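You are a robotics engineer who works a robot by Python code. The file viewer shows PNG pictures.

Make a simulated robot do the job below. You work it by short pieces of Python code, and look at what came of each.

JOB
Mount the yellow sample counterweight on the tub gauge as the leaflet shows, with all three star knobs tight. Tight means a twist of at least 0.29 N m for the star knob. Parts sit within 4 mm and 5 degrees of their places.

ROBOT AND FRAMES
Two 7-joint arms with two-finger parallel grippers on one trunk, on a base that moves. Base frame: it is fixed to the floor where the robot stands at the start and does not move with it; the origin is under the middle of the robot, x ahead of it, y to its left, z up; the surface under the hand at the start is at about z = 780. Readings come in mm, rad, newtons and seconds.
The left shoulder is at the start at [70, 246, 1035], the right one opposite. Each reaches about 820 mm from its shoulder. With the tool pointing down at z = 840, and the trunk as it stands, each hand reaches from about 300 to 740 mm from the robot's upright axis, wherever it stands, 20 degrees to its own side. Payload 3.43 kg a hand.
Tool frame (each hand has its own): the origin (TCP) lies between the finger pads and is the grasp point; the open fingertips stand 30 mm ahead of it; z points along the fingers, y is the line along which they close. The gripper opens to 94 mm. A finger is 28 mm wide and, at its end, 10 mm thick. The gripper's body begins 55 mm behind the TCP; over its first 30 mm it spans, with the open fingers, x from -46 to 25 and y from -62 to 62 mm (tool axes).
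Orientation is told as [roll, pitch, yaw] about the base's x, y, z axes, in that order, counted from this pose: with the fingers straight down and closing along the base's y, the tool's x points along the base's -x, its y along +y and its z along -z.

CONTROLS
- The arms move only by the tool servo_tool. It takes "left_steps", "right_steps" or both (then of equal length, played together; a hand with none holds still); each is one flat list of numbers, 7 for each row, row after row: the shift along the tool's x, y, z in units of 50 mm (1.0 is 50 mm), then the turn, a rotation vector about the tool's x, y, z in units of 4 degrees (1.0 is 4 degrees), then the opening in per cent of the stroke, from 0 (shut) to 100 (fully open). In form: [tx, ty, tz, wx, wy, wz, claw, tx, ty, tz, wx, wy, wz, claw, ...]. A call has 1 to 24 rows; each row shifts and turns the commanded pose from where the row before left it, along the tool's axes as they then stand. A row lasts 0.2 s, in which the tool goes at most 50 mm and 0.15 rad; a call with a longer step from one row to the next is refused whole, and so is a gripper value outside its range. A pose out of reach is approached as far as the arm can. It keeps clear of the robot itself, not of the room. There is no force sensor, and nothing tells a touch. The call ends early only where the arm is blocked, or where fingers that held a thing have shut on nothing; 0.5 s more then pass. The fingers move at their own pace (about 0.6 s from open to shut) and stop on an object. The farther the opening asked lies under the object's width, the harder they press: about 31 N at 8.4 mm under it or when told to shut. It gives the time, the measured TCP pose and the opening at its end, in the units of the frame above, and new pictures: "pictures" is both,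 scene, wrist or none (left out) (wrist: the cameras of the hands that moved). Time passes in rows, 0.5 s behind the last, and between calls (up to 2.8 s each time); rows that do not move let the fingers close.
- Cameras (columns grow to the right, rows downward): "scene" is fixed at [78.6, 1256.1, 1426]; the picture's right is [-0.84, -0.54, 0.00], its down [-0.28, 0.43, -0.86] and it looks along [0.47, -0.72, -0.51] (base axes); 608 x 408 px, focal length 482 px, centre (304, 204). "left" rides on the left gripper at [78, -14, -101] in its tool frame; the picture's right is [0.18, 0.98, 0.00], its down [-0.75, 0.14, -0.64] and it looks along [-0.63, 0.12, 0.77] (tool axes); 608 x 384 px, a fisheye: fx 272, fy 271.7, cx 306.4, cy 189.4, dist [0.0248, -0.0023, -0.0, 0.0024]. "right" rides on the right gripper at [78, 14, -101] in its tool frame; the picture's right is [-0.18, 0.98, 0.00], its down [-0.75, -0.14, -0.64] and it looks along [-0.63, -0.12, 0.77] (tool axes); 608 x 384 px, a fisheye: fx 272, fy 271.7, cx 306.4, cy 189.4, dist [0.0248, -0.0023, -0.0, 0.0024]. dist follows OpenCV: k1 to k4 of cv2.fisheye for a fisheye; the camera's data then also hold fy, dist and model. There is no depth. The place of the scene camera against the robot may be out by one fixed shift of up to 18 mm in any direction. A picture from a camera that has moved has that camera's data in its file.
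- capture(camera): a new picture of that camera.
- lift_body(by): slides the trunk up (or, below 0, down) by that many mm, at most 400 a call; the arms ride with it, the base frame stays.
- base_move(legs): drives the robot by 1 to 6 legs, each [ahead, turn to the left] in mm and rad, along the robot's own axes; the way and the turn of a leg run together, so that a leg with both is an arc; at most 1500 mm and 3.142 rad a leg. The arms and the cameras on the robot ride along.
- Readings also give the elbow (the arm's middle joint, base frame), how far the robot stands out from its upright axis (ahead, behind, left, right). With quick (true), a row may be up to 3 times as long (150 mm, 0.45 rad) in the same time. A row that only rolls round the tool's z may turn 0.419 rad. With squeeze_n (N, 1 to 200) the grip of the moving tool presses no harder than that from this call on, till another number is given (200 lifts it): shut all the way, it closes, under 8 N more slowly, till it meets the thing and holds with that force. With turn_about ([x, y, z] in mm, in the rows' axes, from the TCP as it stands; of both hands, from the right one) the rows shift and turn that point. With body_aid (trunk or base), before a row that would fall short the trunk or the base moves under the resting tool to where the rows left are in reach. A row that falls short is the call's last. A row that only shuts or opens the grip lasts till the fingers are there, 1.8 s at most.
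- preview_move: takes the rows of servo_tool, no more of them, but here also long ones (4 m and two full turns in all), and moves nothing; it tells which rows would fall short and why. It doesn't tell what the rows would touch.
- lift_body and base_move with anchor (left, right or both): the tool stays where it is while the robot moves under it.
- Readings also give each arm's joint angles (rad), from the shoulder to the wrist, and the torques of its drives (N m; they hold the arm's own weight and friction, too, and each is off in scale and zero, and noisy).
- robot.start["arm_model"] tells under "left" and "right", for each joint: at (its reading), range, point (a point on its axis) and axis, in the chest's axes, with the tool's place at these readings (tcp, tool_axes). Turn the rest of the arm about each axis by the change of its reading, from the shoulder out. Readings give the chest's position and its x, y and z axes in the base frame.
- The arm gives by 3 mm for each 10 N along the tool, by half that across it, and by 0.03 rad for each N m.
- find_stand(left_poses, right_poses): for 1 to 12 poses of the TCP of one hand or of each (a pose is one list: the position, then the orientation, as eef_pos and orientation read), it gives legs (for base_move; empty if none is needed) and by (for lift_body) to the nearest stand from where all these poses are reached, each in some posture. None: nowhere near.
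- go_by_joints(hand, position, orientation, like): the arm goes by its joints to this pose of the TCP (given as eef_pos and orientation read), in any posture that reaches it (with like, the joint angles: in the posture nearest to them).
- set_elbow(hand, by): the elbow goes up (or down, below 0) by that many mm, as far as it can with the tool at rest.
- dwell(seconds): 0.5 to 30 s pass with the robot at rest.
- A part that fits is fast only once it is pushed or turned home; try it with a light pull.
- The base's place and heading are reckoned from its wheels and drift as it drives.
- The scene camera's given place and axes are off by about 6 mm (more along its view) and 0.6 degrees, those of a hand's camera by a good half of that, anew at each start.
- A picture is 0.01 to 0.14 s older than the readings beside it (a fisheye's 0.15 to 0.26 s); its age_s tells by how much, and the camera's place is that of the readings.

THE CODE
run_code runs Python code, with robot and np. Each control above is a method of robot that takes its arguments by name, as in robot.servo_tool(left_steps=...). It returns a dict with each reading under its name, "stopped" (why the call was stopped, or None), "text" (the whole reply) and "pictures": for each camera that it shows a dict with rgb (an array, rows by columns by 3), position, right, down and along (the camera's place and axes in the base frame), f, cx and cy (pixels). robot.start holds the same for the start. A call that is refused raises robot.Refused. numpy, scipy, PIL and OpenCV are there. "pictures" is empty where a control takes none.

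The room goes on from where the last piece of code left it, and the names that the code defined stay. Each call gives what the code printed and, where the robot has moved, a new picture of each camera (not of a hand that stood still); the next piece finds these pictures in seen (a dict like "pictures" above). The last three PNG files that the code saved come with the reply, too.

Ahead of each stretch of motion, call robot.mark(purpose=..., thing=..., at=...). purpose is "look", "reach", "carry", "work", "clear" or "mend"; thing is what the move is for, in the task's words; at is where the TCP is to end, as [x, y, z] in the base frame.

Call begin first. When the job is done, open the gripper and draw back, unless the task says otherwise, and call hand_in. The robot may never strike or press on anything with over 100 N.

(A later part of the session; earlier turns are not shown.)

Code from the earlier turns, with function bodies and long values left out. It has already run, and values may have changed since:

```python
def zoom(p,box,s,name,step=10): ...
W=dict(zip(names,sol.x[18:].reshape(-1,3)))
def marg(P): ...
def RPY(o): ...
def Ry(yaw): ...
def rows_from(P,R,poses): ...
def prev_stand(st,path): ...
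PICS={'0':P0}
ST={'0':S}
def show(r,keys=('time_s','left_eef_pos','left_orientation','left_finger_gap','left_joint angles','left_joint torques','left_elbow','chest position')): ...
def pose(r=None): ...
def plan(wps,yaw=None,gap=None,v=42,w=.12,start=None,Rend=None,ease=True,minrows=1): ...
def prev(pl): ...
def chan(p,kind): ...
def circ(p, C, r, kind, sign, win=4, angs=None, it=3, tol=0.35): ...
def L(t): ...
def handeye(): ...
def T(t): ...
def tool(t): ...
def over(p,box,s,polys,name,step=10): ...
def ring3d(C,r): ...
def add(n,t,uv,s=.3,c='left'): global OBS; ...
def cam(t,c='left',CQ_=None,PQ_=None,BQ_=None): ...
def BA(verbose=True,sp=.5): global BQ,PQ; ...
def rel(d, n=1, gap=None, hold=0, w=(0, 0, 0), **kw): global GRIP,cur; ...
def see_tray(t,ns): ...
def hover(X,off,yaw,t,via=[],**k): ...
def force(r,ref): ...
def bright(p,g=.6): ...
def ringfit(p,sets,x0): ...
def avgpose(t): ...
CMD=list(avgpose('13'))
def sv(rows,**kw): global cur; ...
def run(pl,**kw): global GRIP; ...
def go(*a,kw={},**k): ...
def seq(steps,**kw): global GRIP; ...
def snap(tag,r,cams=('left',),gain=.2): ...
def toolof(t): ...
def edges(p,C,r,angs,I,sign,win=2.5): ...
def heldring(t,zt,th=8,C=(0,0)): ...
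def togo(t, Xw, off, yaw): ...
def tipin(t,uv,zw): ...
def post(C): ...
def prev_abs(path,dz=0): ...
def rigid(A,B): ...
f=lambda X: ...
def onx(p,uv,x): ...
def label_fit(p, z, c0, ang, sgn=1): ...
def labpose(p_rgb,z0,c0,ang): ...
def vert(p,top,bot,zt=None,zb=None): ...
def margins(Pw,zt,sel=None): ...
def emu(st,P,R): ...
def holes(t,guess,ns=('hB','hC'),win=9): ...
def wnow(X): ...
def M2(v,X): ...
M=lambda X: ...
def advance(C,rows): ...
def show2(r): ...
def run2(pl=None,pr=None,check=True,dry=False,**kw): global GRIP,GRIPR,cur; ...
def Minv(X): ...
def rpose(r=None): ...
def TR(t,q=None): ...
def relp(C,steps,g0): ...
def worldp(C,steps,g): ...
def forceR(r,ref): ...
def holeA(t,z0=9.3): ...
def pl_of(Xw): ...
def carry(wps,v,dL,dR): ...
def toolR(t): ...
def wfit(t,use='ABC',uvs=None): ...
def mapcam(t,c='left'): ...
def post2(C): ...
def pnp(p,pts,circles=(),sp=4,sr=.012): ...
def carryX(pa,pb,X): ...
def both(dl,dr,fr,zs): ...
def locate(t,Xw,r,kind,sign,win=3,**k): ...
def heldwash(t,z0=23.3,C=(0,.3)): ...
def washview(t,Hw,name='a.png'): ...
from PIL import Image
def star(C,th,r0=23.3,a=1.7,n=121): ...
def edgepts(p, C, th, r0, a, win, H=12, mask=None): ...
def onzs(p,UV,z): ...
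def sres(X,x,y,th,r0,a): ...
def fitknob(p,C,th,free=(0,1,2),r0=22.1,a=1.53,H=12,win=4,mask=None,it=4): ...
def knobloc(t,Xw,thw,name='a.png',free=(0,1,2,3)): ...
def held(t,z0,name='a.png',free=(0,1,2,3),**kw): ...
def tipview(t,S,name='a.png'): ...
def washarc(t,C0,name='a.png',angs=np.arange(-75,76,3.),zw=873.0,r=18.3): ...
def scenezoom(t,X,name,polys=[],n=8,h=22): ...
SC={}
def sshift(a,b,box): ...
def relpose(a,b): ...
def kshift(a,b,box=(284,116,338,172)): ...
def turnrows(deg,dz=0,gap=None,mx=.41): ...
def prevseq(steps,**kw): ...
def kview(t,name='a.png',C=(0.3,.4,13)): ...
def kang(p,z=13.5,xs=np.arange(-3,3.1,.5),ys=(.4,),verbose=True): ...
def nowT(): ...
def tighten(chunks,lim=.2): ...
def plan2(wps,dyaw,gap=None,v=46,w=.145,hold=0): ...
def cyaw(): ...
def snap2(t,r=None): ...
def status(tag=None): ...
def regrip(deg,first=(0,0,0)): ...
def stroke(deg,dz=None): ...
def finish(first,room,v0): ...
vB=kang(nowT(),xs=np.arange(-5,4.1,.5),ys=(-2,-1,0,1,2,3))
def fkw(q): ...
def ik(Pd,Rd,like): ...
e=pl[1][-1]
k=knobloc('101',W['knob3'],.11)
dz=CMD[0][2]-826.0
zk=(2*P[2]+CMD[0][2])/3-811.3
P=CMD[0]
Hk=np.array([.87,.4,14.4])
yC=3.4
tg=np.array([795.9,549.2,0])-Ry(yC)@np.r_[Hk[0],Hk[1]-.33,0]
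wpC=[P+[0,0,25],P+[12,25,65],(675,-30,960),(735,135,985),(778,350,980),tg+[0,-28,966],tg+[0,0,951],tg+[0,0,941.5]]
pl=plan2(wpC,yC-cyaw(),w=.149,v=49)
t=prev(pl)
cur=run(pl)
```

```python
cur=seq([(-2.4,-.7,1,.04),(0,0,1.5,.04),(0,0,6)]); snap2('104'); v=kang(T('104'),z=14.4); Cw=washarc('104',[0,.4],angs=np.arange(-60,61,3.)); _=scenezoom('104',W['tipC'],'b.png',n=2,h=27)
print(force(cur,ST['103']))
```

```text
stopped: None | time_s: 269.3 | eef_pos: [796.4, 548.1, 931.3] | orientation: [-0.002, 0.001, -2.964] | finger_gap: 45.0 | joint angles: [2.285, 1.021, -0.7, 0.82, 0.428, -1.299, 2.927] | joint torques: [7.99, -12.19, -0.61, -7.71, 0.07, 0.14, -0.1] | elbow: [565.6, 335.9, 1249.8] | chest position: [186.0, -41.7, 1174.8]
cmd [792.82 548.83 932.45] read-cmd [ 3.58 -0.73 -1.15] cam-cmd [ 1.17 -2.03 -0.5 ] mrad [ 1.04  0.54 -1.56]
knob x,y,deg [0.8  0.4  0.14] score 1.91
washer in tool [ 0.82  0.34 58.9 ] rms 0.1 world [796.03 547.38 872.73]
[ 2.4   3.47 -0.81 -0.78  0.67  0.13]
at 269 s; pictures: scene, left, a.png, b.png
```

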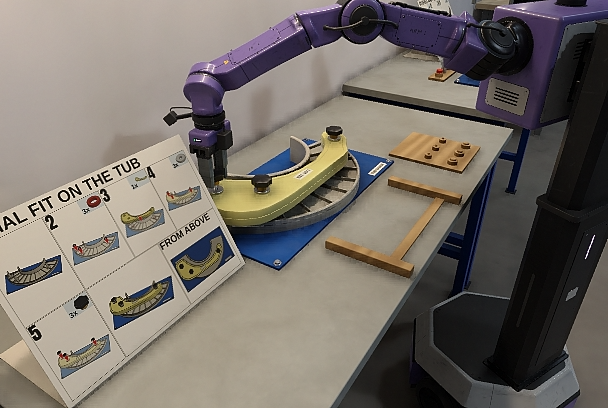

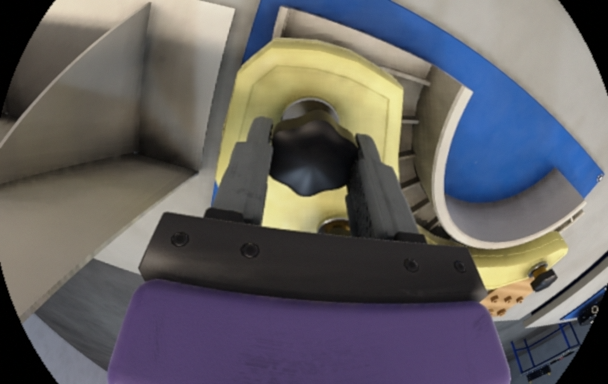

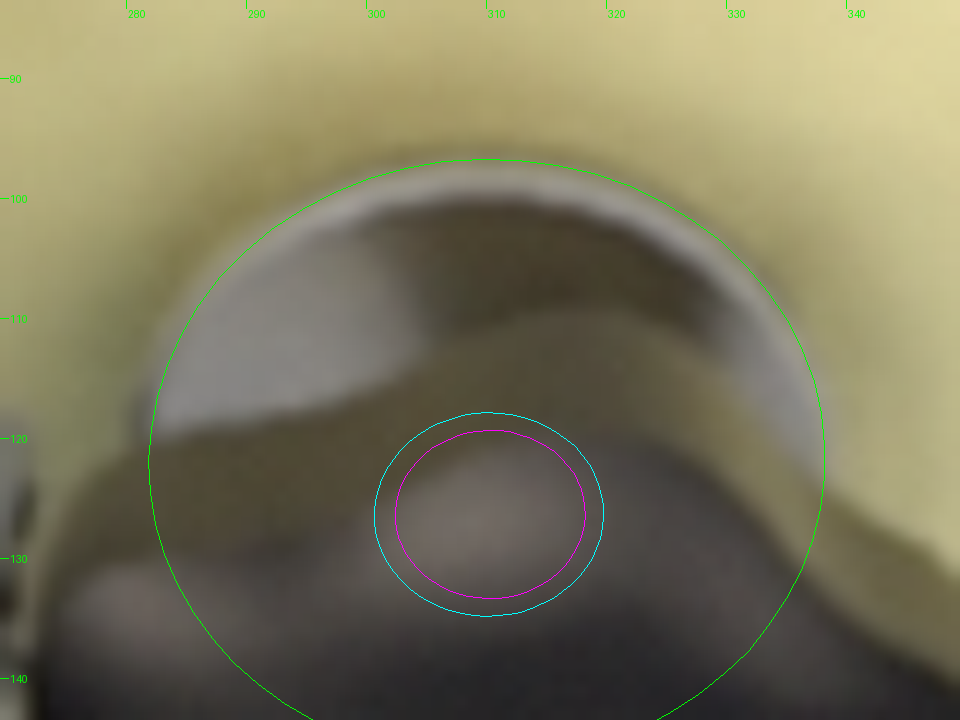

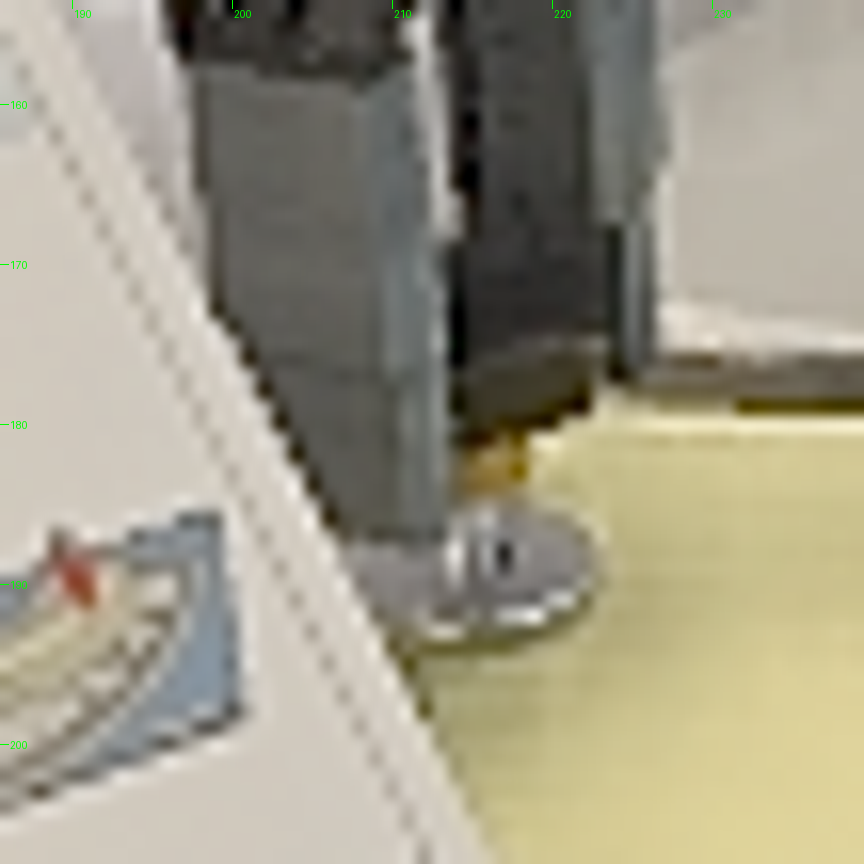

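```python
dz=CMD[0][2]-921.2
cur=seq([(0,0,dz*.6),(0,0,dz*.4)]); v,tq=status()
robot.mark(purpose='work',thing='third star knob',at=[795,549,916])
st=turnrows(230,.9); t=prevseq(st); assert 'every row is in reach' in t,t
cur=seq(st,turn_about=[.8,0,0]); status(); tot=230
snap2('105'); _=scenezoom('105',W['tipC'],'b.png',n=2,h=27)
edge=np.linspace([646,632,783],[792,636,1044],40)
over(L('105'),(0,0,608,384),2,[edge],'a.png',50)
over(bright(SC['105'],.7),(140,70,280,220),6,[edge,ring3d([795.2,549,1030],105)],'c.png')
```

```text
stopped: None | time_s: 270.1 | eef_pos: [793.8, 548.6, 923.6] | orientation: [-0.004, -0.001, -2.964] | finger_gap: 45.0 | joint angles: [2.248, 1.033, -0.67, 0.805, 0.428, -1.29, 2.923] | joint torques: [6.92, -10.97, 0.28, -6.54, 0.35, 0.03, 0.05] | elbow: [566.0, 336.3, 1240.9] | chest position: [184.3, -42.3, 1174.6]
   knob [1.39 0.09 0.06] tq7 0.05 lag -1.0 read-cmd [ 0.98 -0.24  2.4 ]
stopped: None | time_s: 272.8 | eef_pos: [798.6, 547.6, 921.7] | orientation: [-0.001, -0.005, -0.691] | finger_gap: 45.0 | joint angles: [2.656, 1.36, -0.25, 0.789, -0.456, -1.447, -0.726] | joint torques: [4.53, -13.85, 1.98, -3.78, -0.65, -1.08, -0.06] | elbow: [519.1, 389.9, 1210.1] | chest position: [185.1, -42.5, 1175.1]
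   knob [ 1.42  0.2  -0.03] tq7 -0.06 lag 3.1 read-cmd [ 4.38 -0.88  1.4 ]
cmd [794.22 548.48 920.3 ] read-cmd [ 4.38 -0.88  1.4 ] cam-cmd [ 2.13 -0.25  2.31] mrad [-5.22 -3.    1.75]
at 273 s; pictures: scene, left, b.png, a.png, c.png
```

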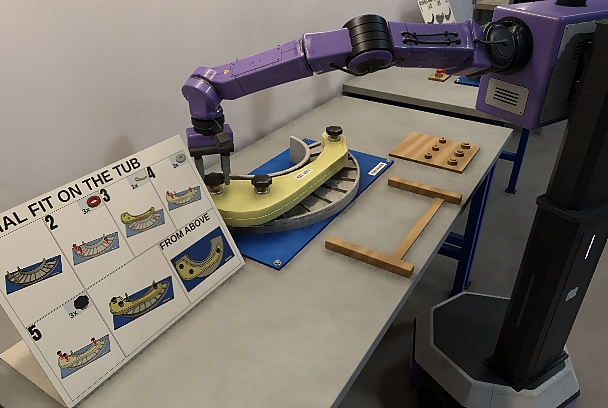

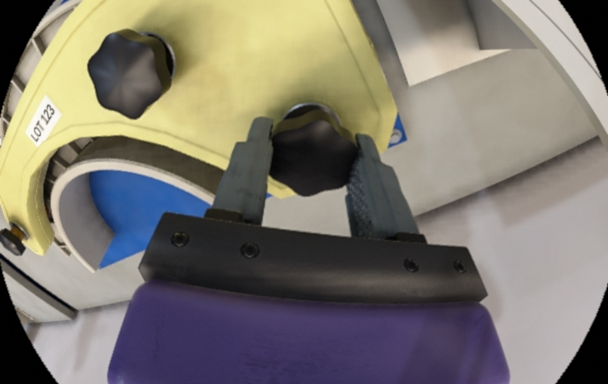

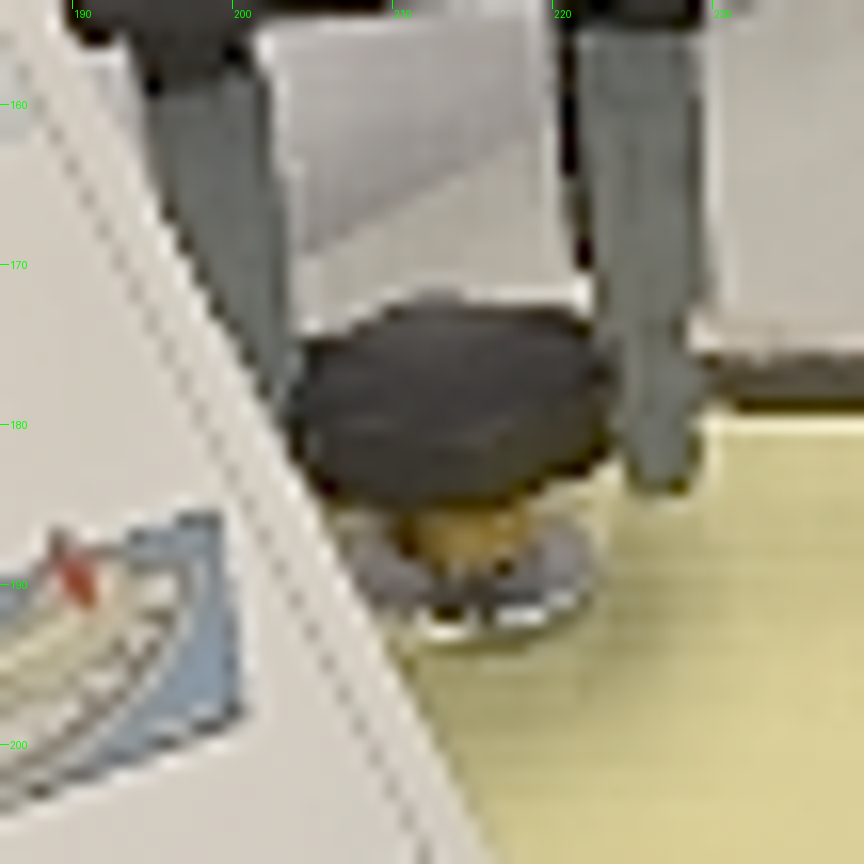

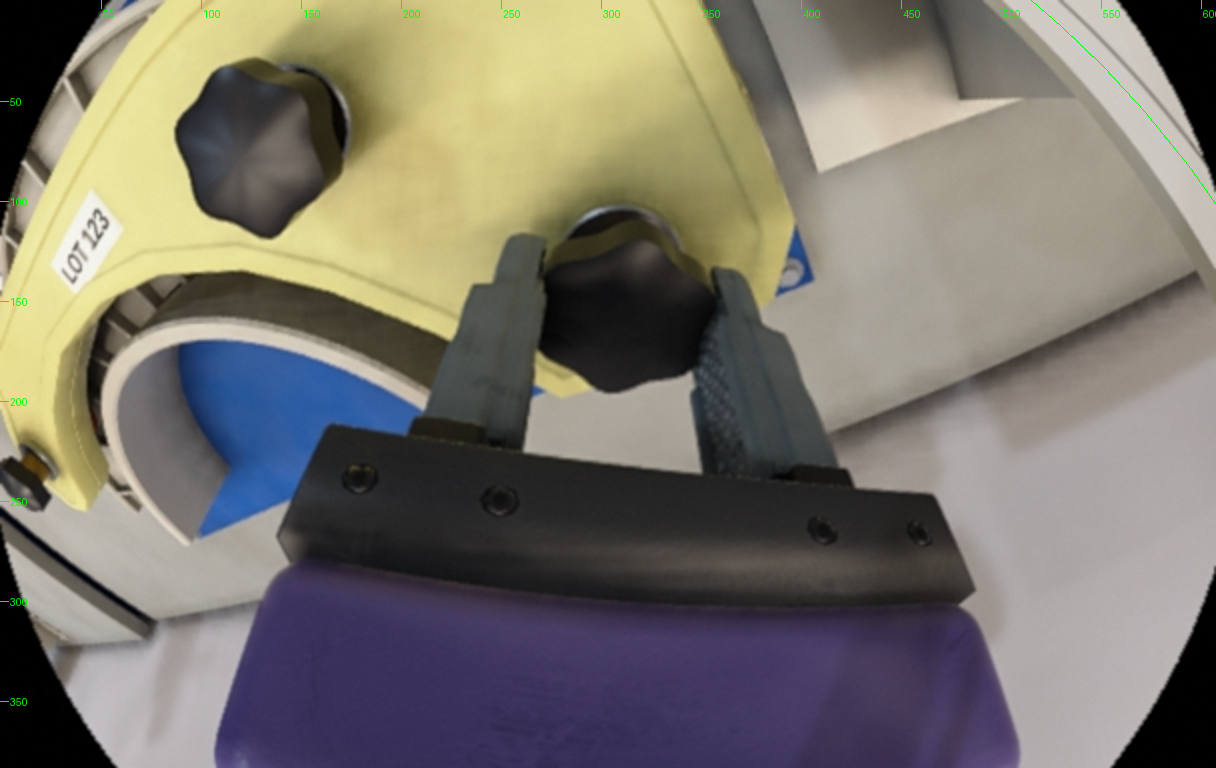

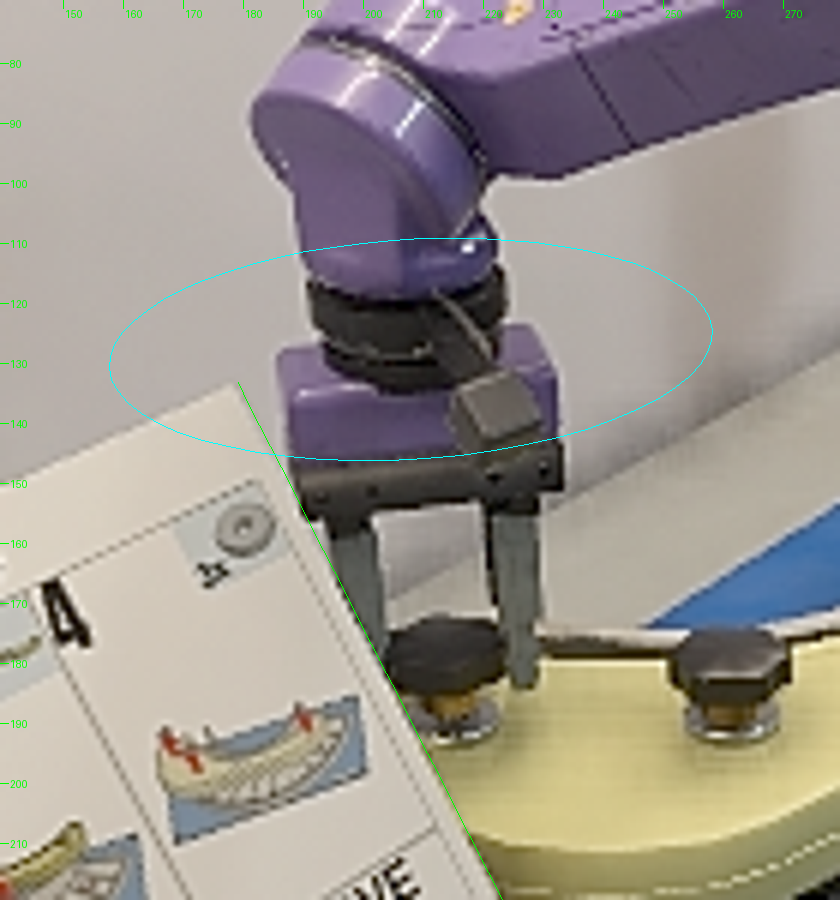

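```python
cur=seq([(0,0,0,np.radians(10)),(0,0,-4.2)]); tot=240; v,tq=status(); snap2('106')
zr=avgpose('106')[0][2]; print(zr)
assert zr<923.3 and abs(v[0]-1.4)<.6
for i in range(2):
    v0,_=regrip(240,(-.3,1.3,2.0) if i==0 else (0,0,0))
    v,tq=stroke(240); tot+=240
    if tq<-.2 or abs(v[2]-v0[2])>5: break
print(tot); snap2('107'); _=scenezoom('107',W['tipC'],'b.png',n=2,h=27); kview('107')
```

```text
stopped: None | time_s: 273.7 | eef_pos: [798.3, 547.3, 921.7] | orientation: [-0.001, -0.006, -0.863] | finger_gap: 45.0 | joint angles: [2.649, 1.333, -0.297, 0.798, -0.403, -1.424, -0.918] | joint torques: [4.76, -16.98, 1.42, -5.88, -0.78, -0.96, -0.07] | elbow: [517.7, 386.3, 1212.3] | chest position: [187.6, -41.3, 1175.1]
   knob [1.42 0.11 0.34] tq7 -0.07 lag 5.6 read-cmd [ 4.08 -1.17 -2.8 ]
cmd [794.22 548.47 924.5 ] read-cmd [ 4.08 -1.17 -2.8 ] cam-cmd [ 3.35 -1.44 -2.76] mrad [-7.04 -1.97  5.21]
921.720743835397
stopped: None | time_s: 278.0 | eef_pos: [796.6, 550.2, 921.3] | orientation: [0.005, 0.0, -2.967] | finger_gap: 45.0 | joint angles: [2.164, 1.004, -0.712, 0.778, 0.581, -1.314, 2.88] | joint torques: [8.22, -11.04, -1.89, -8.55, -0.19, 0.12, 0.0] | elbow: [576.0, 328.7, 1234.6] | chest position: [185.1, -40.8, 1176.1]
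   knob [-2.41  0.25 -0.86] tq7 0.0 lag -4.0 read-cmd [ 1.19  1.12 -1.2 ]
stopped: None | time_s: 280.9 | eef_pos: [795.7, 549.4, 920.4] | orientation: [0.001, 0.003, -0.867] | finger_gap: 45.0 | joint angles: [2.594, 1.333, -0.26, 0.782, -0.396, -1.421, -0.929] | joint torques: [7.46, -18.67, 4.7, -7.32, 0.04, 0.81, -0.08] | elbow: [521.7, 386.4, 1211.4] | chest position: [183.7, -42.3, 1174.7]
   knob [-2.28  0.28 -1.07] tq7 -0.08 lag 1.6 read-cmd [ 0.29  0.32 -1.1 ]
stopped: None | time_s: 285.0 | eef_pos: [797.4, 549.8, 921.3] | orientation: [0.004, -0.003, -2.963] | finger_gap: 45.0 | joint angles: [2.166, 1.016, -0.691, 0.766, 0.553, -1.319, 2.896] | joint torques: [8.38, -9.94, -2.56, -7.35, -0.42, 0.18, 0.04] | elbow: [574.1, 331.9, 1235.2] | chest position: [184.8, -42.7, 1174.3]
   knob [-2.88  0.2  -1.92] tq7 0.04 lag 0.0 read-cmd [ 1.99  0.72 -0.2 ]
stopped: None | time_s: 287.9 | eef_pos: [794.8, 551.0, 919.5] | orientation: [-0.001, 0.006, -0.867] | finger_gap: 44.9 | joint angles: [2.594, 1.339, -0.25, 0.778, -0.407, -1.428, -0.927] | joint torques: [6.93, -17.03, 4.15, -6.37, -0.06, 0.46, -0.07] | elbow: [520.7, 385.9, 1208.6] | chest position: [185.4, -42.5, 1174.6]
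   knob [-2.64  0.21 -1.65] tq7 -0.07 lag 1.6 read-cmd [-0.61  1.91 -1.  ]
720
cmd [795.41 549.09 920.5 ] read-cmd [-0.61  1.91 -1.  ] cam-cmd [-0.58  1.08 -1.03] mrad [3.09 4.59 1.05]
at 288 s; pictures: scene, left, b.png, a.png
```

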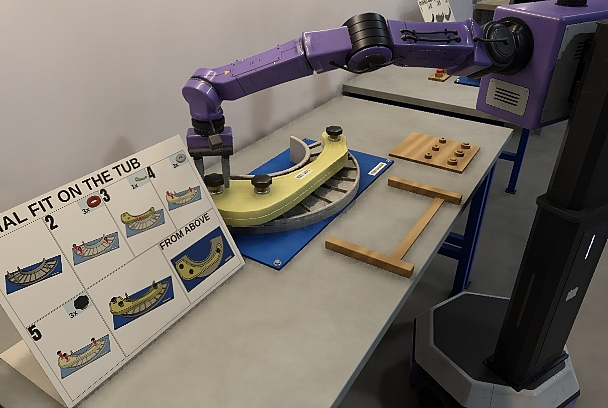

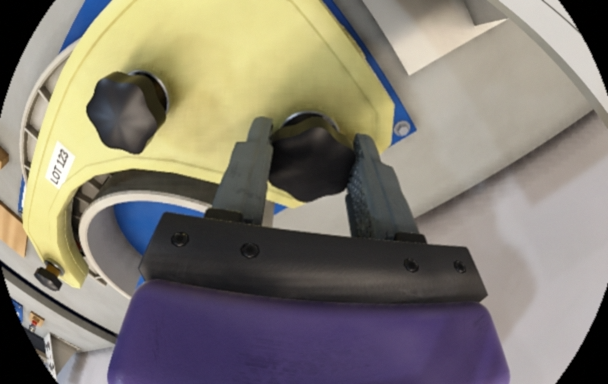

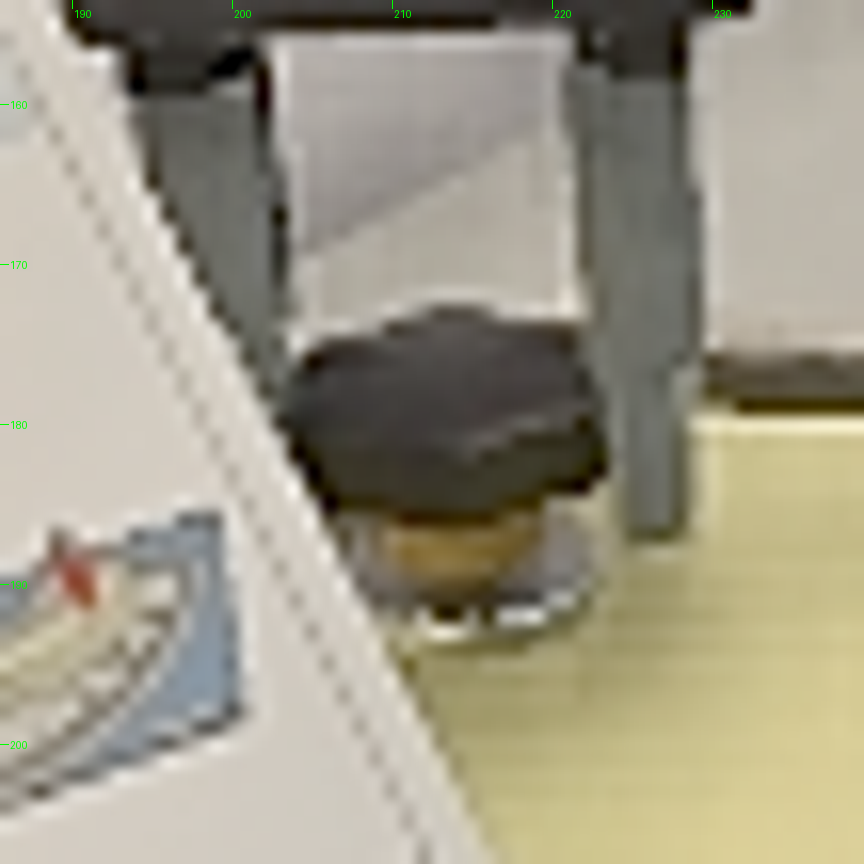

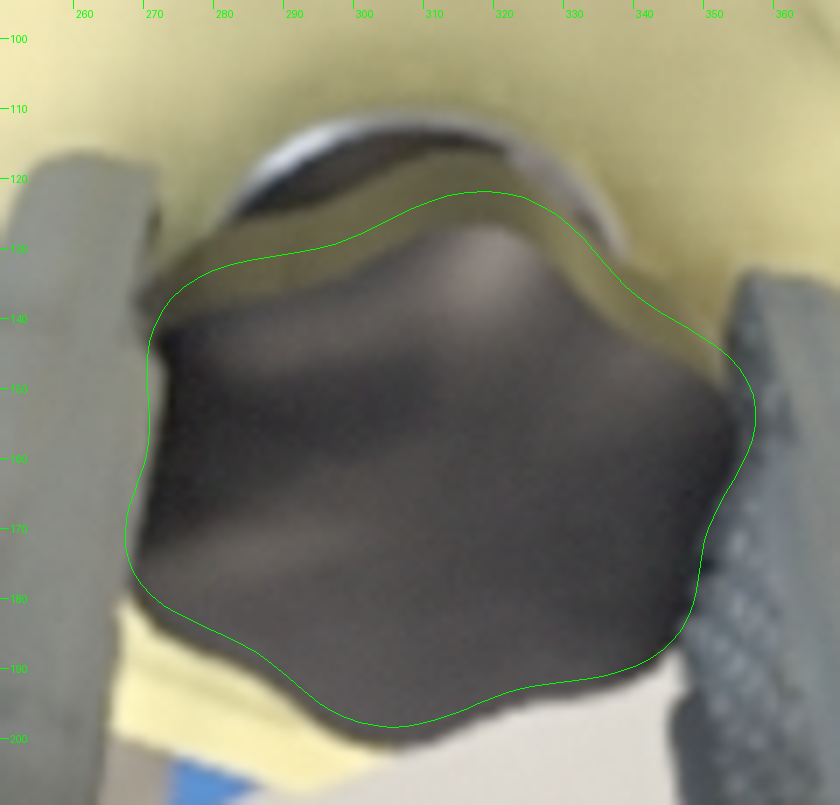

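```python
for i in range(3):
    v0,_=regrip(240,(1.2,-1.5,0) if i==0 else (0,0,0))
    v,tq=stroke(240); tot+=240
    if tq<-.2 or abs(v[2]-v0[2])>5: break
print(tot); snap2('108'); _=scenezoom('108',W['tipC'],'b.png',n=2,h=27); kview('108'); print(sshift('107','108',(205,171,221,188)))
```

```text
stopped: None | time_s: 291.7 | eef_pos: [794.7, 549.3, 920.8] | orientation: [0.008, -0.002, -2.964] | finger_gap: 44.9 | joint angles: [2.171, 1.007, -0.712, 0.785, 0.571, -1.309, 2.878] | joint torques: [7.73, -10.29, -2.51, -7.17, -0.39, 0.04, -0.04] | elbow: [573.6, 330.7, 1235.2] | chest position: [184.9, -42.4, 1174.5]
   knob [ 0.21  0.03 -2.24] tq7 -0.04 lag -1.0 read-cmd [1.21 0.27 0.3 ]
stopped: None | time_s: 294.6 | eef_pos: [797.0, 548.3, 919.5] | orientation: [0.004, 0.0, -0.867] | finger_gap: 44.9 | joint angles: [2.637, 1.332, -0.302, 0.801, -0.401, -1.407, -0.929] | joint torques: [5.34, -15.5, 1.27, -5.69, -0.91, -0.95, -0.04] | elbow: [521.0, 386.3, 1210.8] | chest position: [186.9, -42.2, 1175.4]
   knob [ 0.41  0.42 -1.76] tq7 -0.04 lag 1.6 read-cmd [ 3.51 -0.73 -0.  ]
stopped: None | time_s: 298.5 | eef_pos: [795.2, 549.2, 918.8] | orientation: [0.003, 0.003, -2.965] | finger_gap: 44.9 | joint angles: [2.176, 1.007, -0.712, 0.792, 0.562, -1.297, 2.878] | joint torques: [7.25, -10.19, -2.01, -8.05, -0.35, 0.09, 0.01] | elbow: [575.1, 329.0, 1234.7] | chest position: [186.0, -42.7, 1174.5]
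   knob [-0.17  0.09 -3.74] tq7 0.01 lag -2.0 read-cmd [ 1.71  0.17 -0.7 ]
stopped: None | time_s: 301.4 | eef_pos: [797.6, 547.0, 919.1] | orientation: [0.004, -0.003, -0.868] | finger_gap: 44.7 | joint angles: [2.644, 1.333, -0.305, 0.801, -0.403, -1.407, -0.932] | joint torques: [5.22, -15.45, 1.33, -5.41, -0.91, -1.03, -0.02] | elbow: [520.5, 386.0, 1213.0] | chest position: [185.7, -41.6, 1174.9]
   knob [ 0.1   0.3  -2.46] tq7 -0.02 lag 0.6 read-cmd [ 4.11 -2.03  0.6 ]
stopped: None | time_s: 305.7 | eef_pos: [794.5, 549.6, 918.8] | orientation: [0.006, -0.001, -2.963] | finger_gap: 44.7 | joint angles: [2.168, 1.007, -0.707, 0.789, 0.565, -1.302, 2.88] | joint torques: [8.62, -10.16, -2.21, -6.52, -0.09, 0.49, -0.03] | elbow: [577.6, 327.1, 1235.6] | chest position: [184.2, -40.9, 1174.7]
   knob [-0.07  0.06 -4.76] tq7 -0.03 lag 0.0 read-cmd [1.01 0.57 0.3 ]
stopped: None | time_s: 308.5 | eef_pos: [797.0, 548.3, 917.3] | orientation: [0.004, -0.002, -0.865] | finger_gap: 44.7 | joint angles: [2.606, 1.33, -0.284, 0.794, -0.387, -1.401, -0.937] | joint torques: [4.99, -15.15, 1.52, -6.23, -0.79, -0.75, -0.1] | elbow: [521.4, 383.6, 1213.4] | chest position: [186.4, -42.1, 1175.7]
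   knob [ 0.06  0.35 -4.2 ] tq7 -0.1 lag 3.6 read-cmd [ 3.51 -0.74 -0.2 ]
1440
cmd [793.49 549.04 917.5 ] read-cmd [ 3.51 -0.74 -0.2 ] cam-cmd [ 2.16 -1.39 -0.79] mrad [-0.09 -2.94  2.23]
[0.46 1.11 0.96]
at 308 s; pictures: scene, left, b.png, a.png
```

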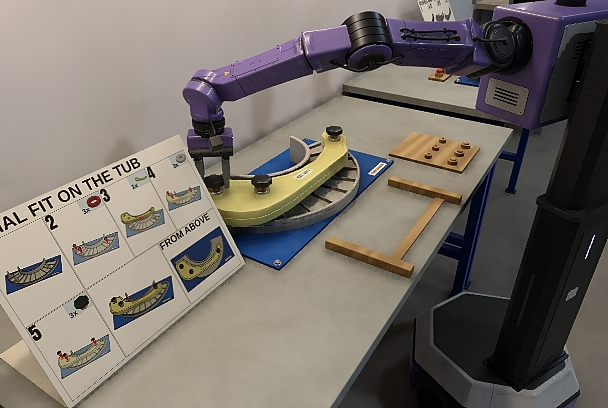

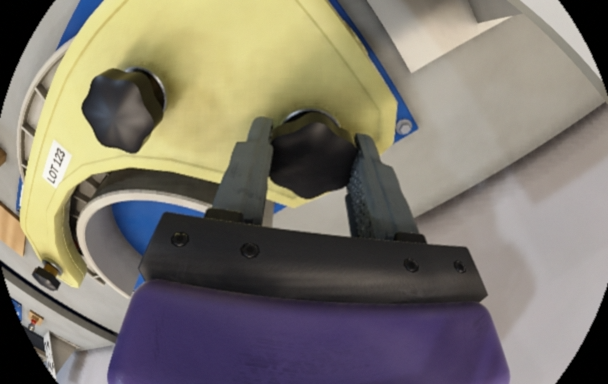

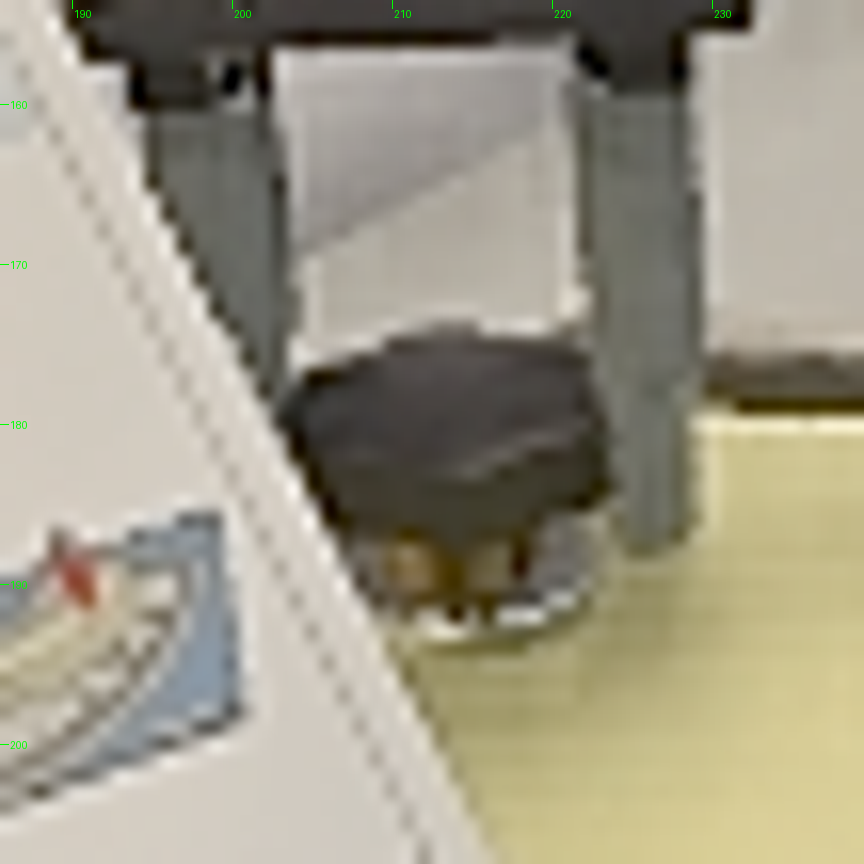

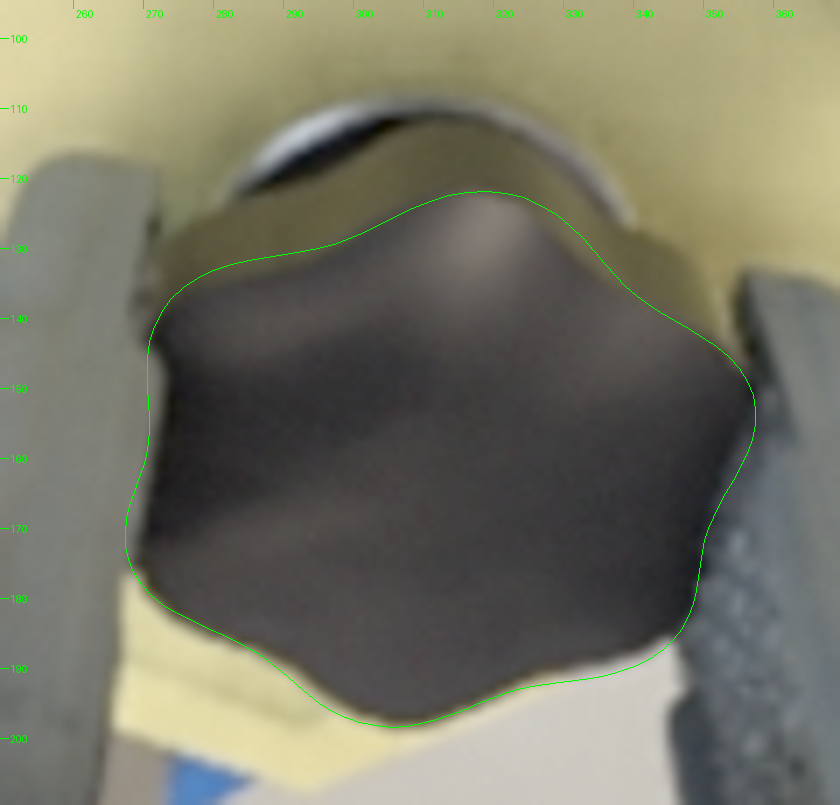

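```python
v0,_=regrip(170,(-.6,.7,0))
print(finish(108,170,v0)); snap2('109'); _=scenezoom('109',W['tipC'],'b.png',n=2,h=27); kview('109')
```

```text
stopped: None | time_s: 312.0 | eef_pos: [794.6, 549.3, 916.4] | orientation: [0.0, -0.001, 2.099] | finger_gap: 43.8 | joint angles: [2.292, 1.089, -0.581, 0.789, 0.272, -1.288, 1.758] | joint torques: [7.95, -12.72, -0.17, -6.89, 0.07, -0.41, 0.02] | elbow: [554.3, 346.0, 1234.5] | chest position: [185.7, -41.3, 1175.3]
   knob [ -0.89   0.28 -14.28] tq7 0.02 lag 0.6 read-cmd [ 0.19  0.27 -1.1 ]
stopped: None | time_s: 313.7 | eef_pos: [796.5, 549.4, 916.0] | orientation: [0.0, -0.004, 0.235] | finger_gap: 44.8 | joint angles: [2.471, 1.227, -0.407, 0.791, -0.122, -1.33, 0.049] | joint torques: [6.5, -14.93, 1.19, -5.78, -0.76, -0.51, -0.6] | elbow: [538.0, 373.6, 1223.6] | chest position: [185.8, -42.3, 1174.1]
   knob [ -1.74   0.3  -22.27] tq7 -0.6 lag 21.5 read-cmd [ 2.09  0.37 -1.05]
(108, 0.5599999999999999, np.float64(7.988016077399216))
cmd [794.41 549.03 917.05] read-cmd [ 2.09  0.37 -1.05] cam-cmd [ 0.59 -0.18 -0.75] mrad [-1.03 -3.91 21.12]
at 314 s; pictures: scene, left, b.png, a.png
```

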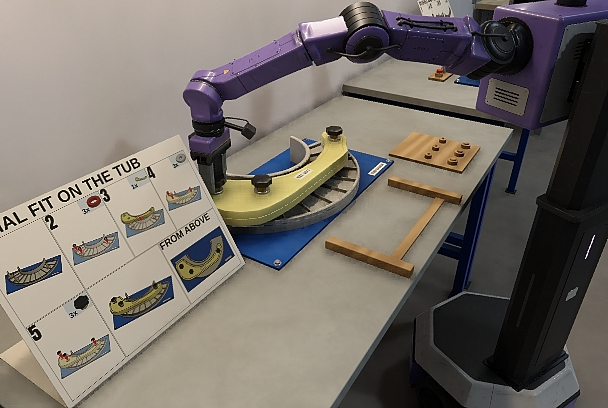

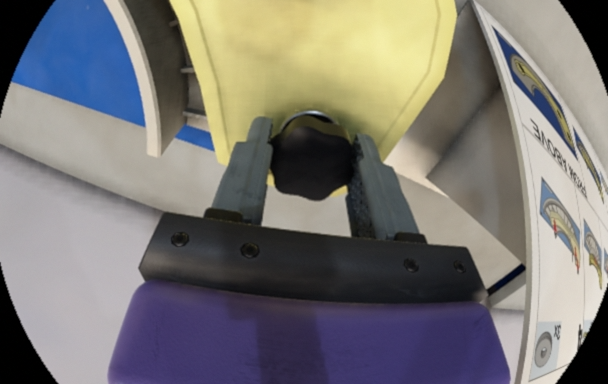

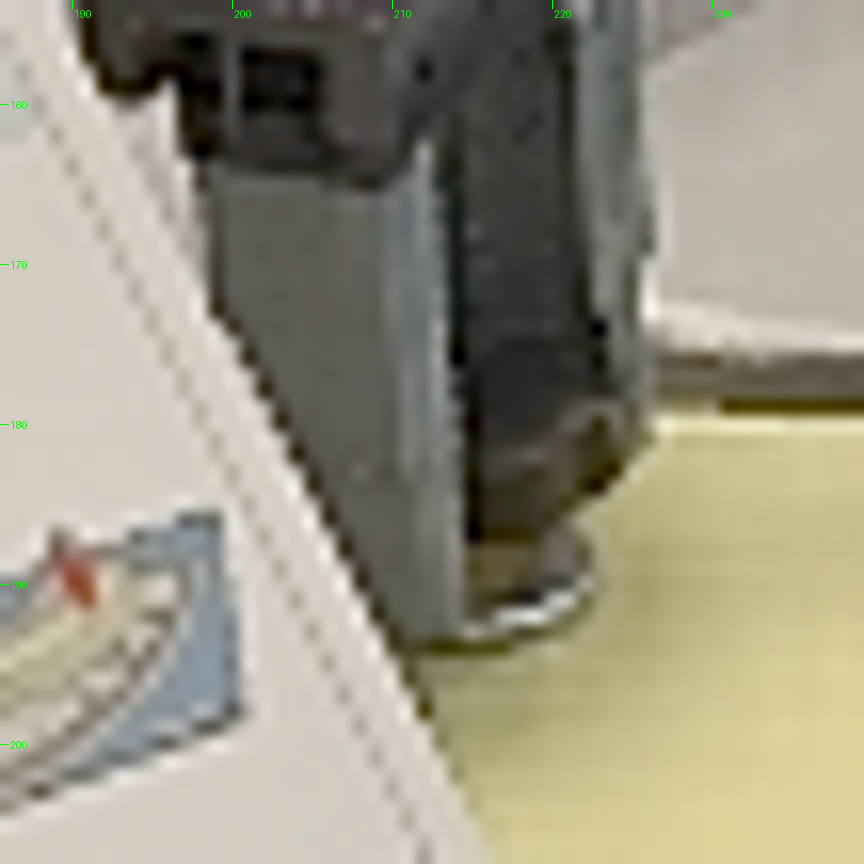

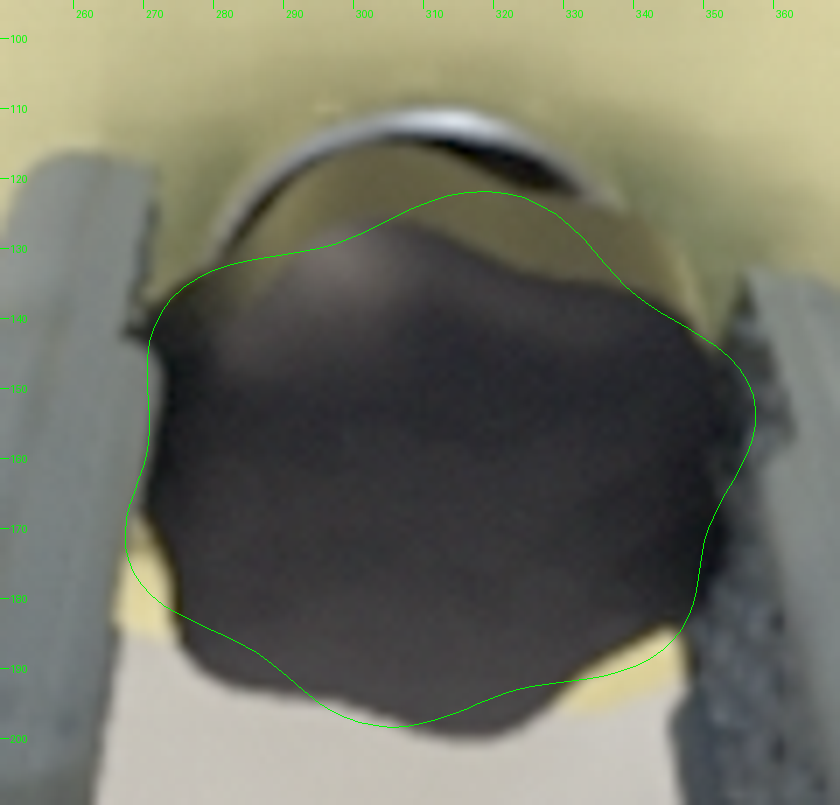

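```python
robot.mark(purpose='clear',thing='third star knob',at=[745,400,1080])
cur=seq([(0,0,0,0,60)]); vC=kang(nowT(),xs=np.arange(-5,4.1,.5),ys=(-2,-1,0,1,2,3)); snap2('110')
P=CMD[0]
pl=plan2([P+[0,0,30],(785,510,1000),(745,400,1080)],0,v=45); t=prev(pl); assert 'every row is in reach' in t,t
cur=run(pl); snap2('111')
def wang(t,th): 
    R=avgpose(t)[1]; d=R@[np.cos(np.radians(th)),np.sin(np.radians(th)),0]; return np.arctan2(d[1],d[0])%(np.pi/3)
ang={'A':wang('88',-16.07),'B':wang('99',vB[2]),'C':wang('110',vC[2])}; print({k:round(np.degrees(a),1) for k,a in ang.items()})
for n,ts in (('A',['100','111']),('B',['105','108','111']),('C',['111'])):
    for t in ts:
        try:
            k=fitknob(L(t),np.r_[W['tip'+n][:2],902],ang[n],free=(0,1,2),r0=22.3); print(n,t,k['C'],round(np.degrees(k['th']),1),k['n'],round(k['rms'],2))
        except Exception as e: print(n,t,e)
p=scenezoom('111',W['tipB'],'b.png',n=3,h=27)
zoom(bright(p,.75),(190,110,400,275),5,'a.png',20); zoom(bright(p,.65),(195,160,285,210),11,'b.png')
zoom(PICS['111']['left'],(0,0,608,300),2,'c.png',50)
```

```text
stopped: None | time_s: 314.5 | eef_pos: [796.2, 549.9, 915.7] | orientation: [0.0, -0.001, 0.213] | finger_gap: 59.8 | joint angles: [2.47, 1.229, -0.401, 0.789, -0.127, -1.332, 0.03] | joint torques: [6.38, -15.88, 2.17, -6.42, 0.02, -0.05, 0.02] | elbow: [536.3, 372.3, 1223.2] | chest position: [185.6, -42.1, 1174.1]
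knob x,y,deg [ -2.97  -0.93 -25.26] score 1.95
cmd [794.41 549.03 917.05] read-cmd [ 1.79  0.87 -1.35] cam-cmd [ 0.02  1.2  -0.92] mrad [-1.6  -2.07 -0.84]
stopped: None | time_s: 317.3 | eef_pos: [746.8, 398.4, 1078.3] | orientation: [0.0, -0.001, 0.213] | finger_gap: 59.8 | joint angles: [2.733, 0.333, -1.004, 1.616, 0.541, -1.222, -0.15] | joint torques: [8.19, -10.98, -2.12, -6.99, 0.02, -0.03, -0.05] | elbow: [511.9, 210.4, 1413.1] | chest position: [185.5, -42.1, 1174.5]
cmd [ 745.  400. 1080.] read-cmd [ 1.8 -1.6 -1.7] cam-cmd [ 1.26 -0.13 -2.12] mrad [ 0.37 -1.15 -0.6 ]
{'A': np.float64(16.8), 'B': np.float64(34.9), 'C': np.float64(37.4)}
A 100 [724.27 133.29 902.  ] 17.5 (24, 32) 0.21
A 111 [720.17 131.37 902.  ] 17.3 (14, 8) 0.08
B 105 [704.85 488.98 902.  ] 31.9 (51, 26) 0.12
B 108 [704.95 488.04 902.  ] 31.9 (50, 26) 0.1
B 111 [708.4 487.4 902. ] 34.9 (50, 50) 0.35
C 111 [795.14 548.41 902.  ] 31.2 (26, 22) 0.23
at 317 s; pictures: scene, left, a.png, b.png, c.png
```

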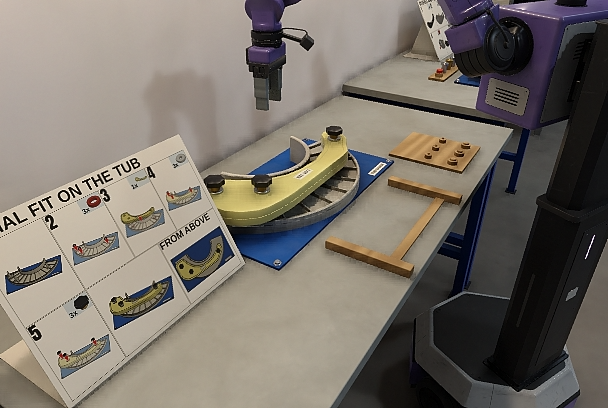

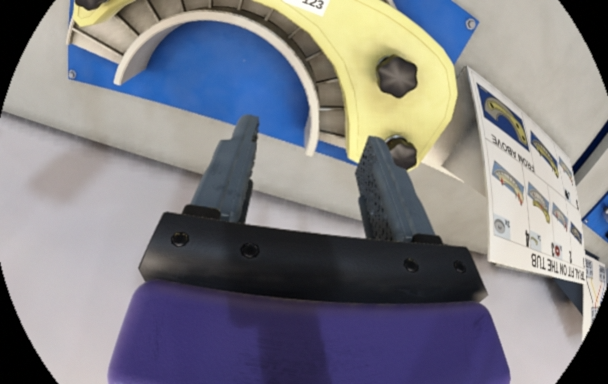

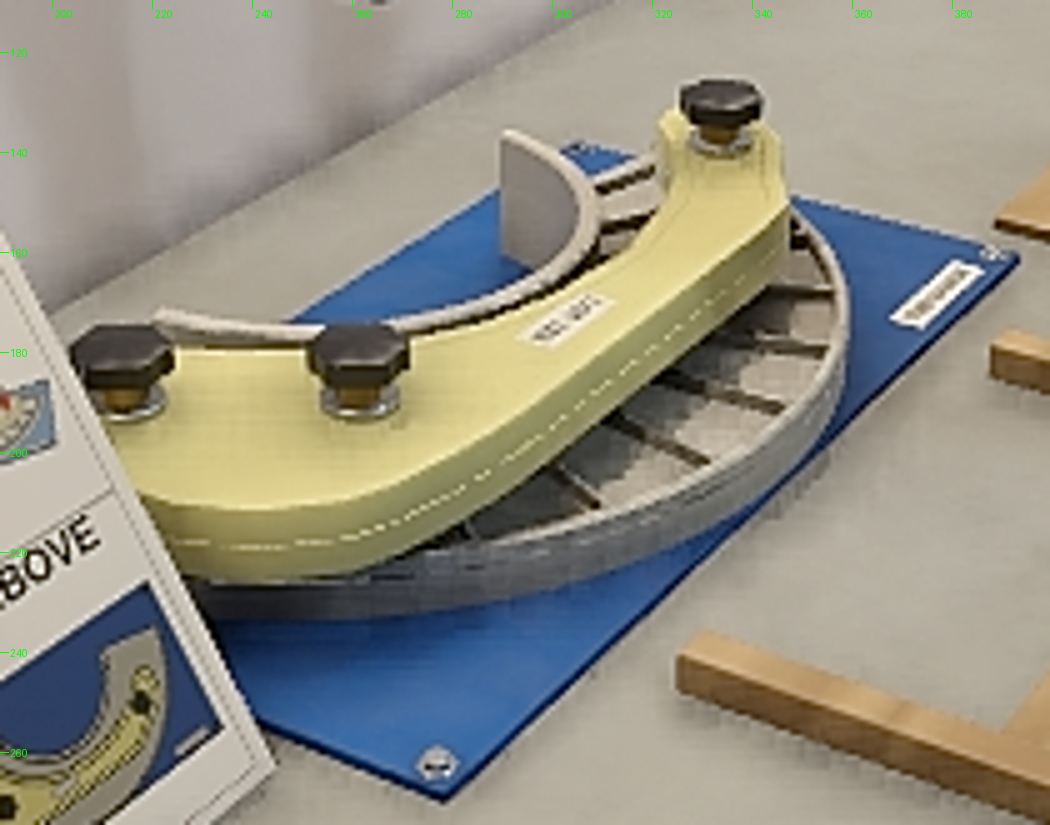

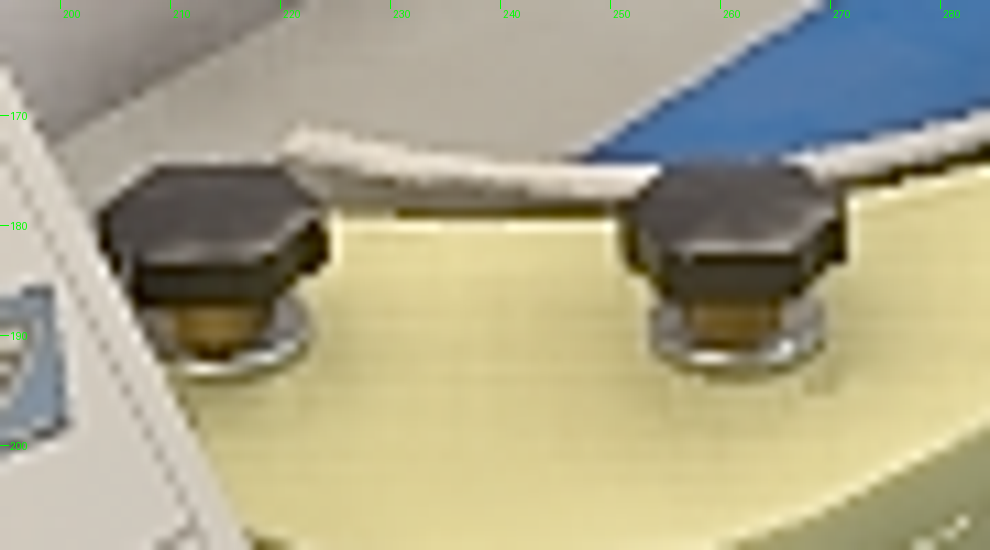

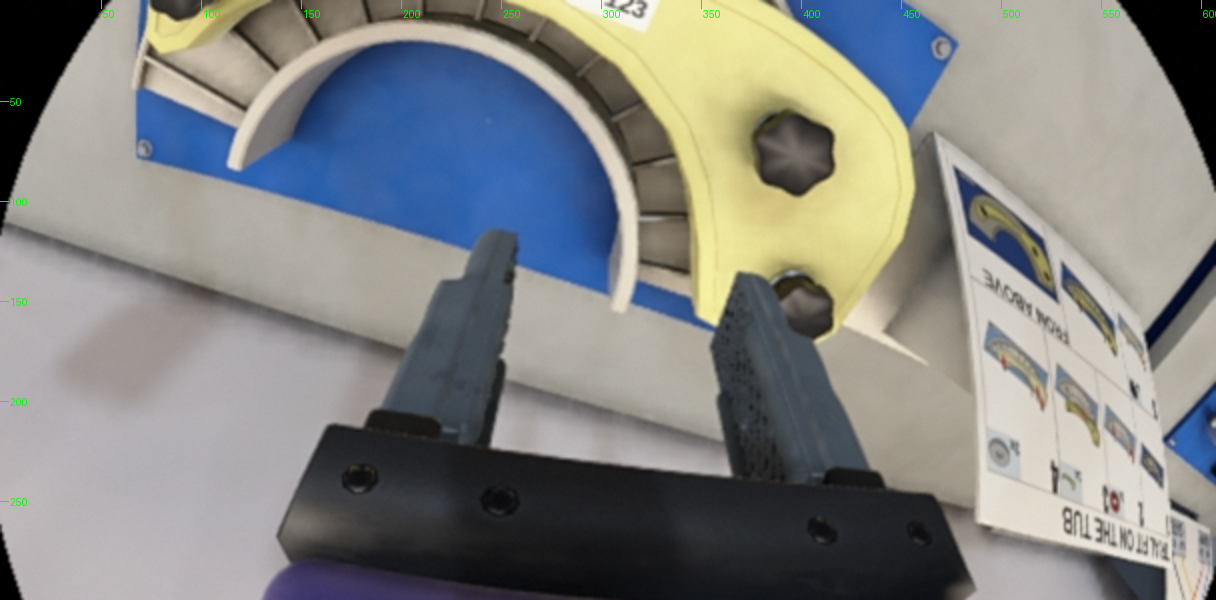

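```python
SC['start']=robot.start['pictures']['scene']
for n,b in (('leaflet',(20,150,200,330)),('battens',(322,235,420,280)),('battens2',(385,172,465,206)),('tray edge',(440,160,475,178)),('gauge',(255,245,300,272))): print(n,sshift('start','111',b))
Image.fromarray(np.hstack([SC['start']['rgb'],SC['111']['rgb']])).save('a.png')
```

```text
leaflet [ 0.03 -0.02  1.02]
battens [ 13.9  -16.39   0.81]
battens2 [-0.02 -0.01  1.07]
tray edge [0.24 0.07 0.98]
gauge [-0.01 -0.01  1.03]
at 317 s; pictures: a.png
```

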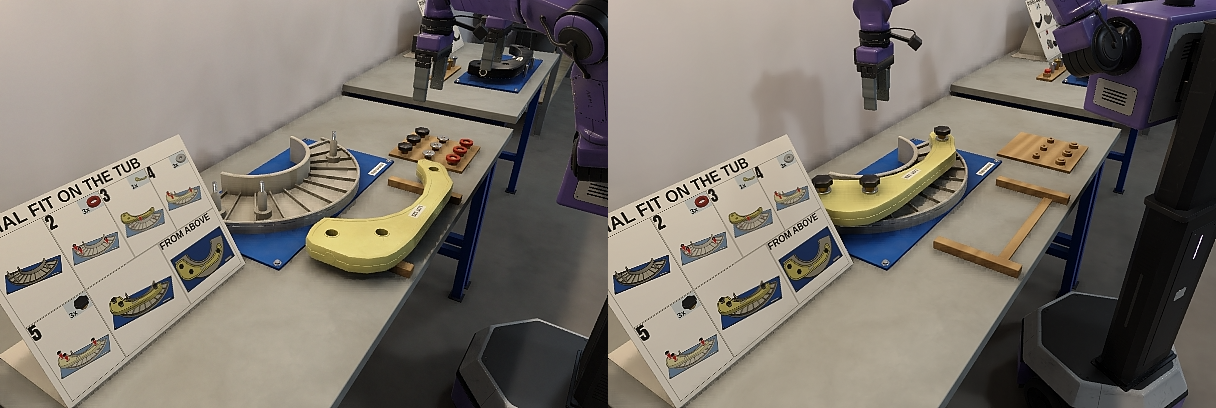

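Request:
hand_in()

```text
Handed in.
```

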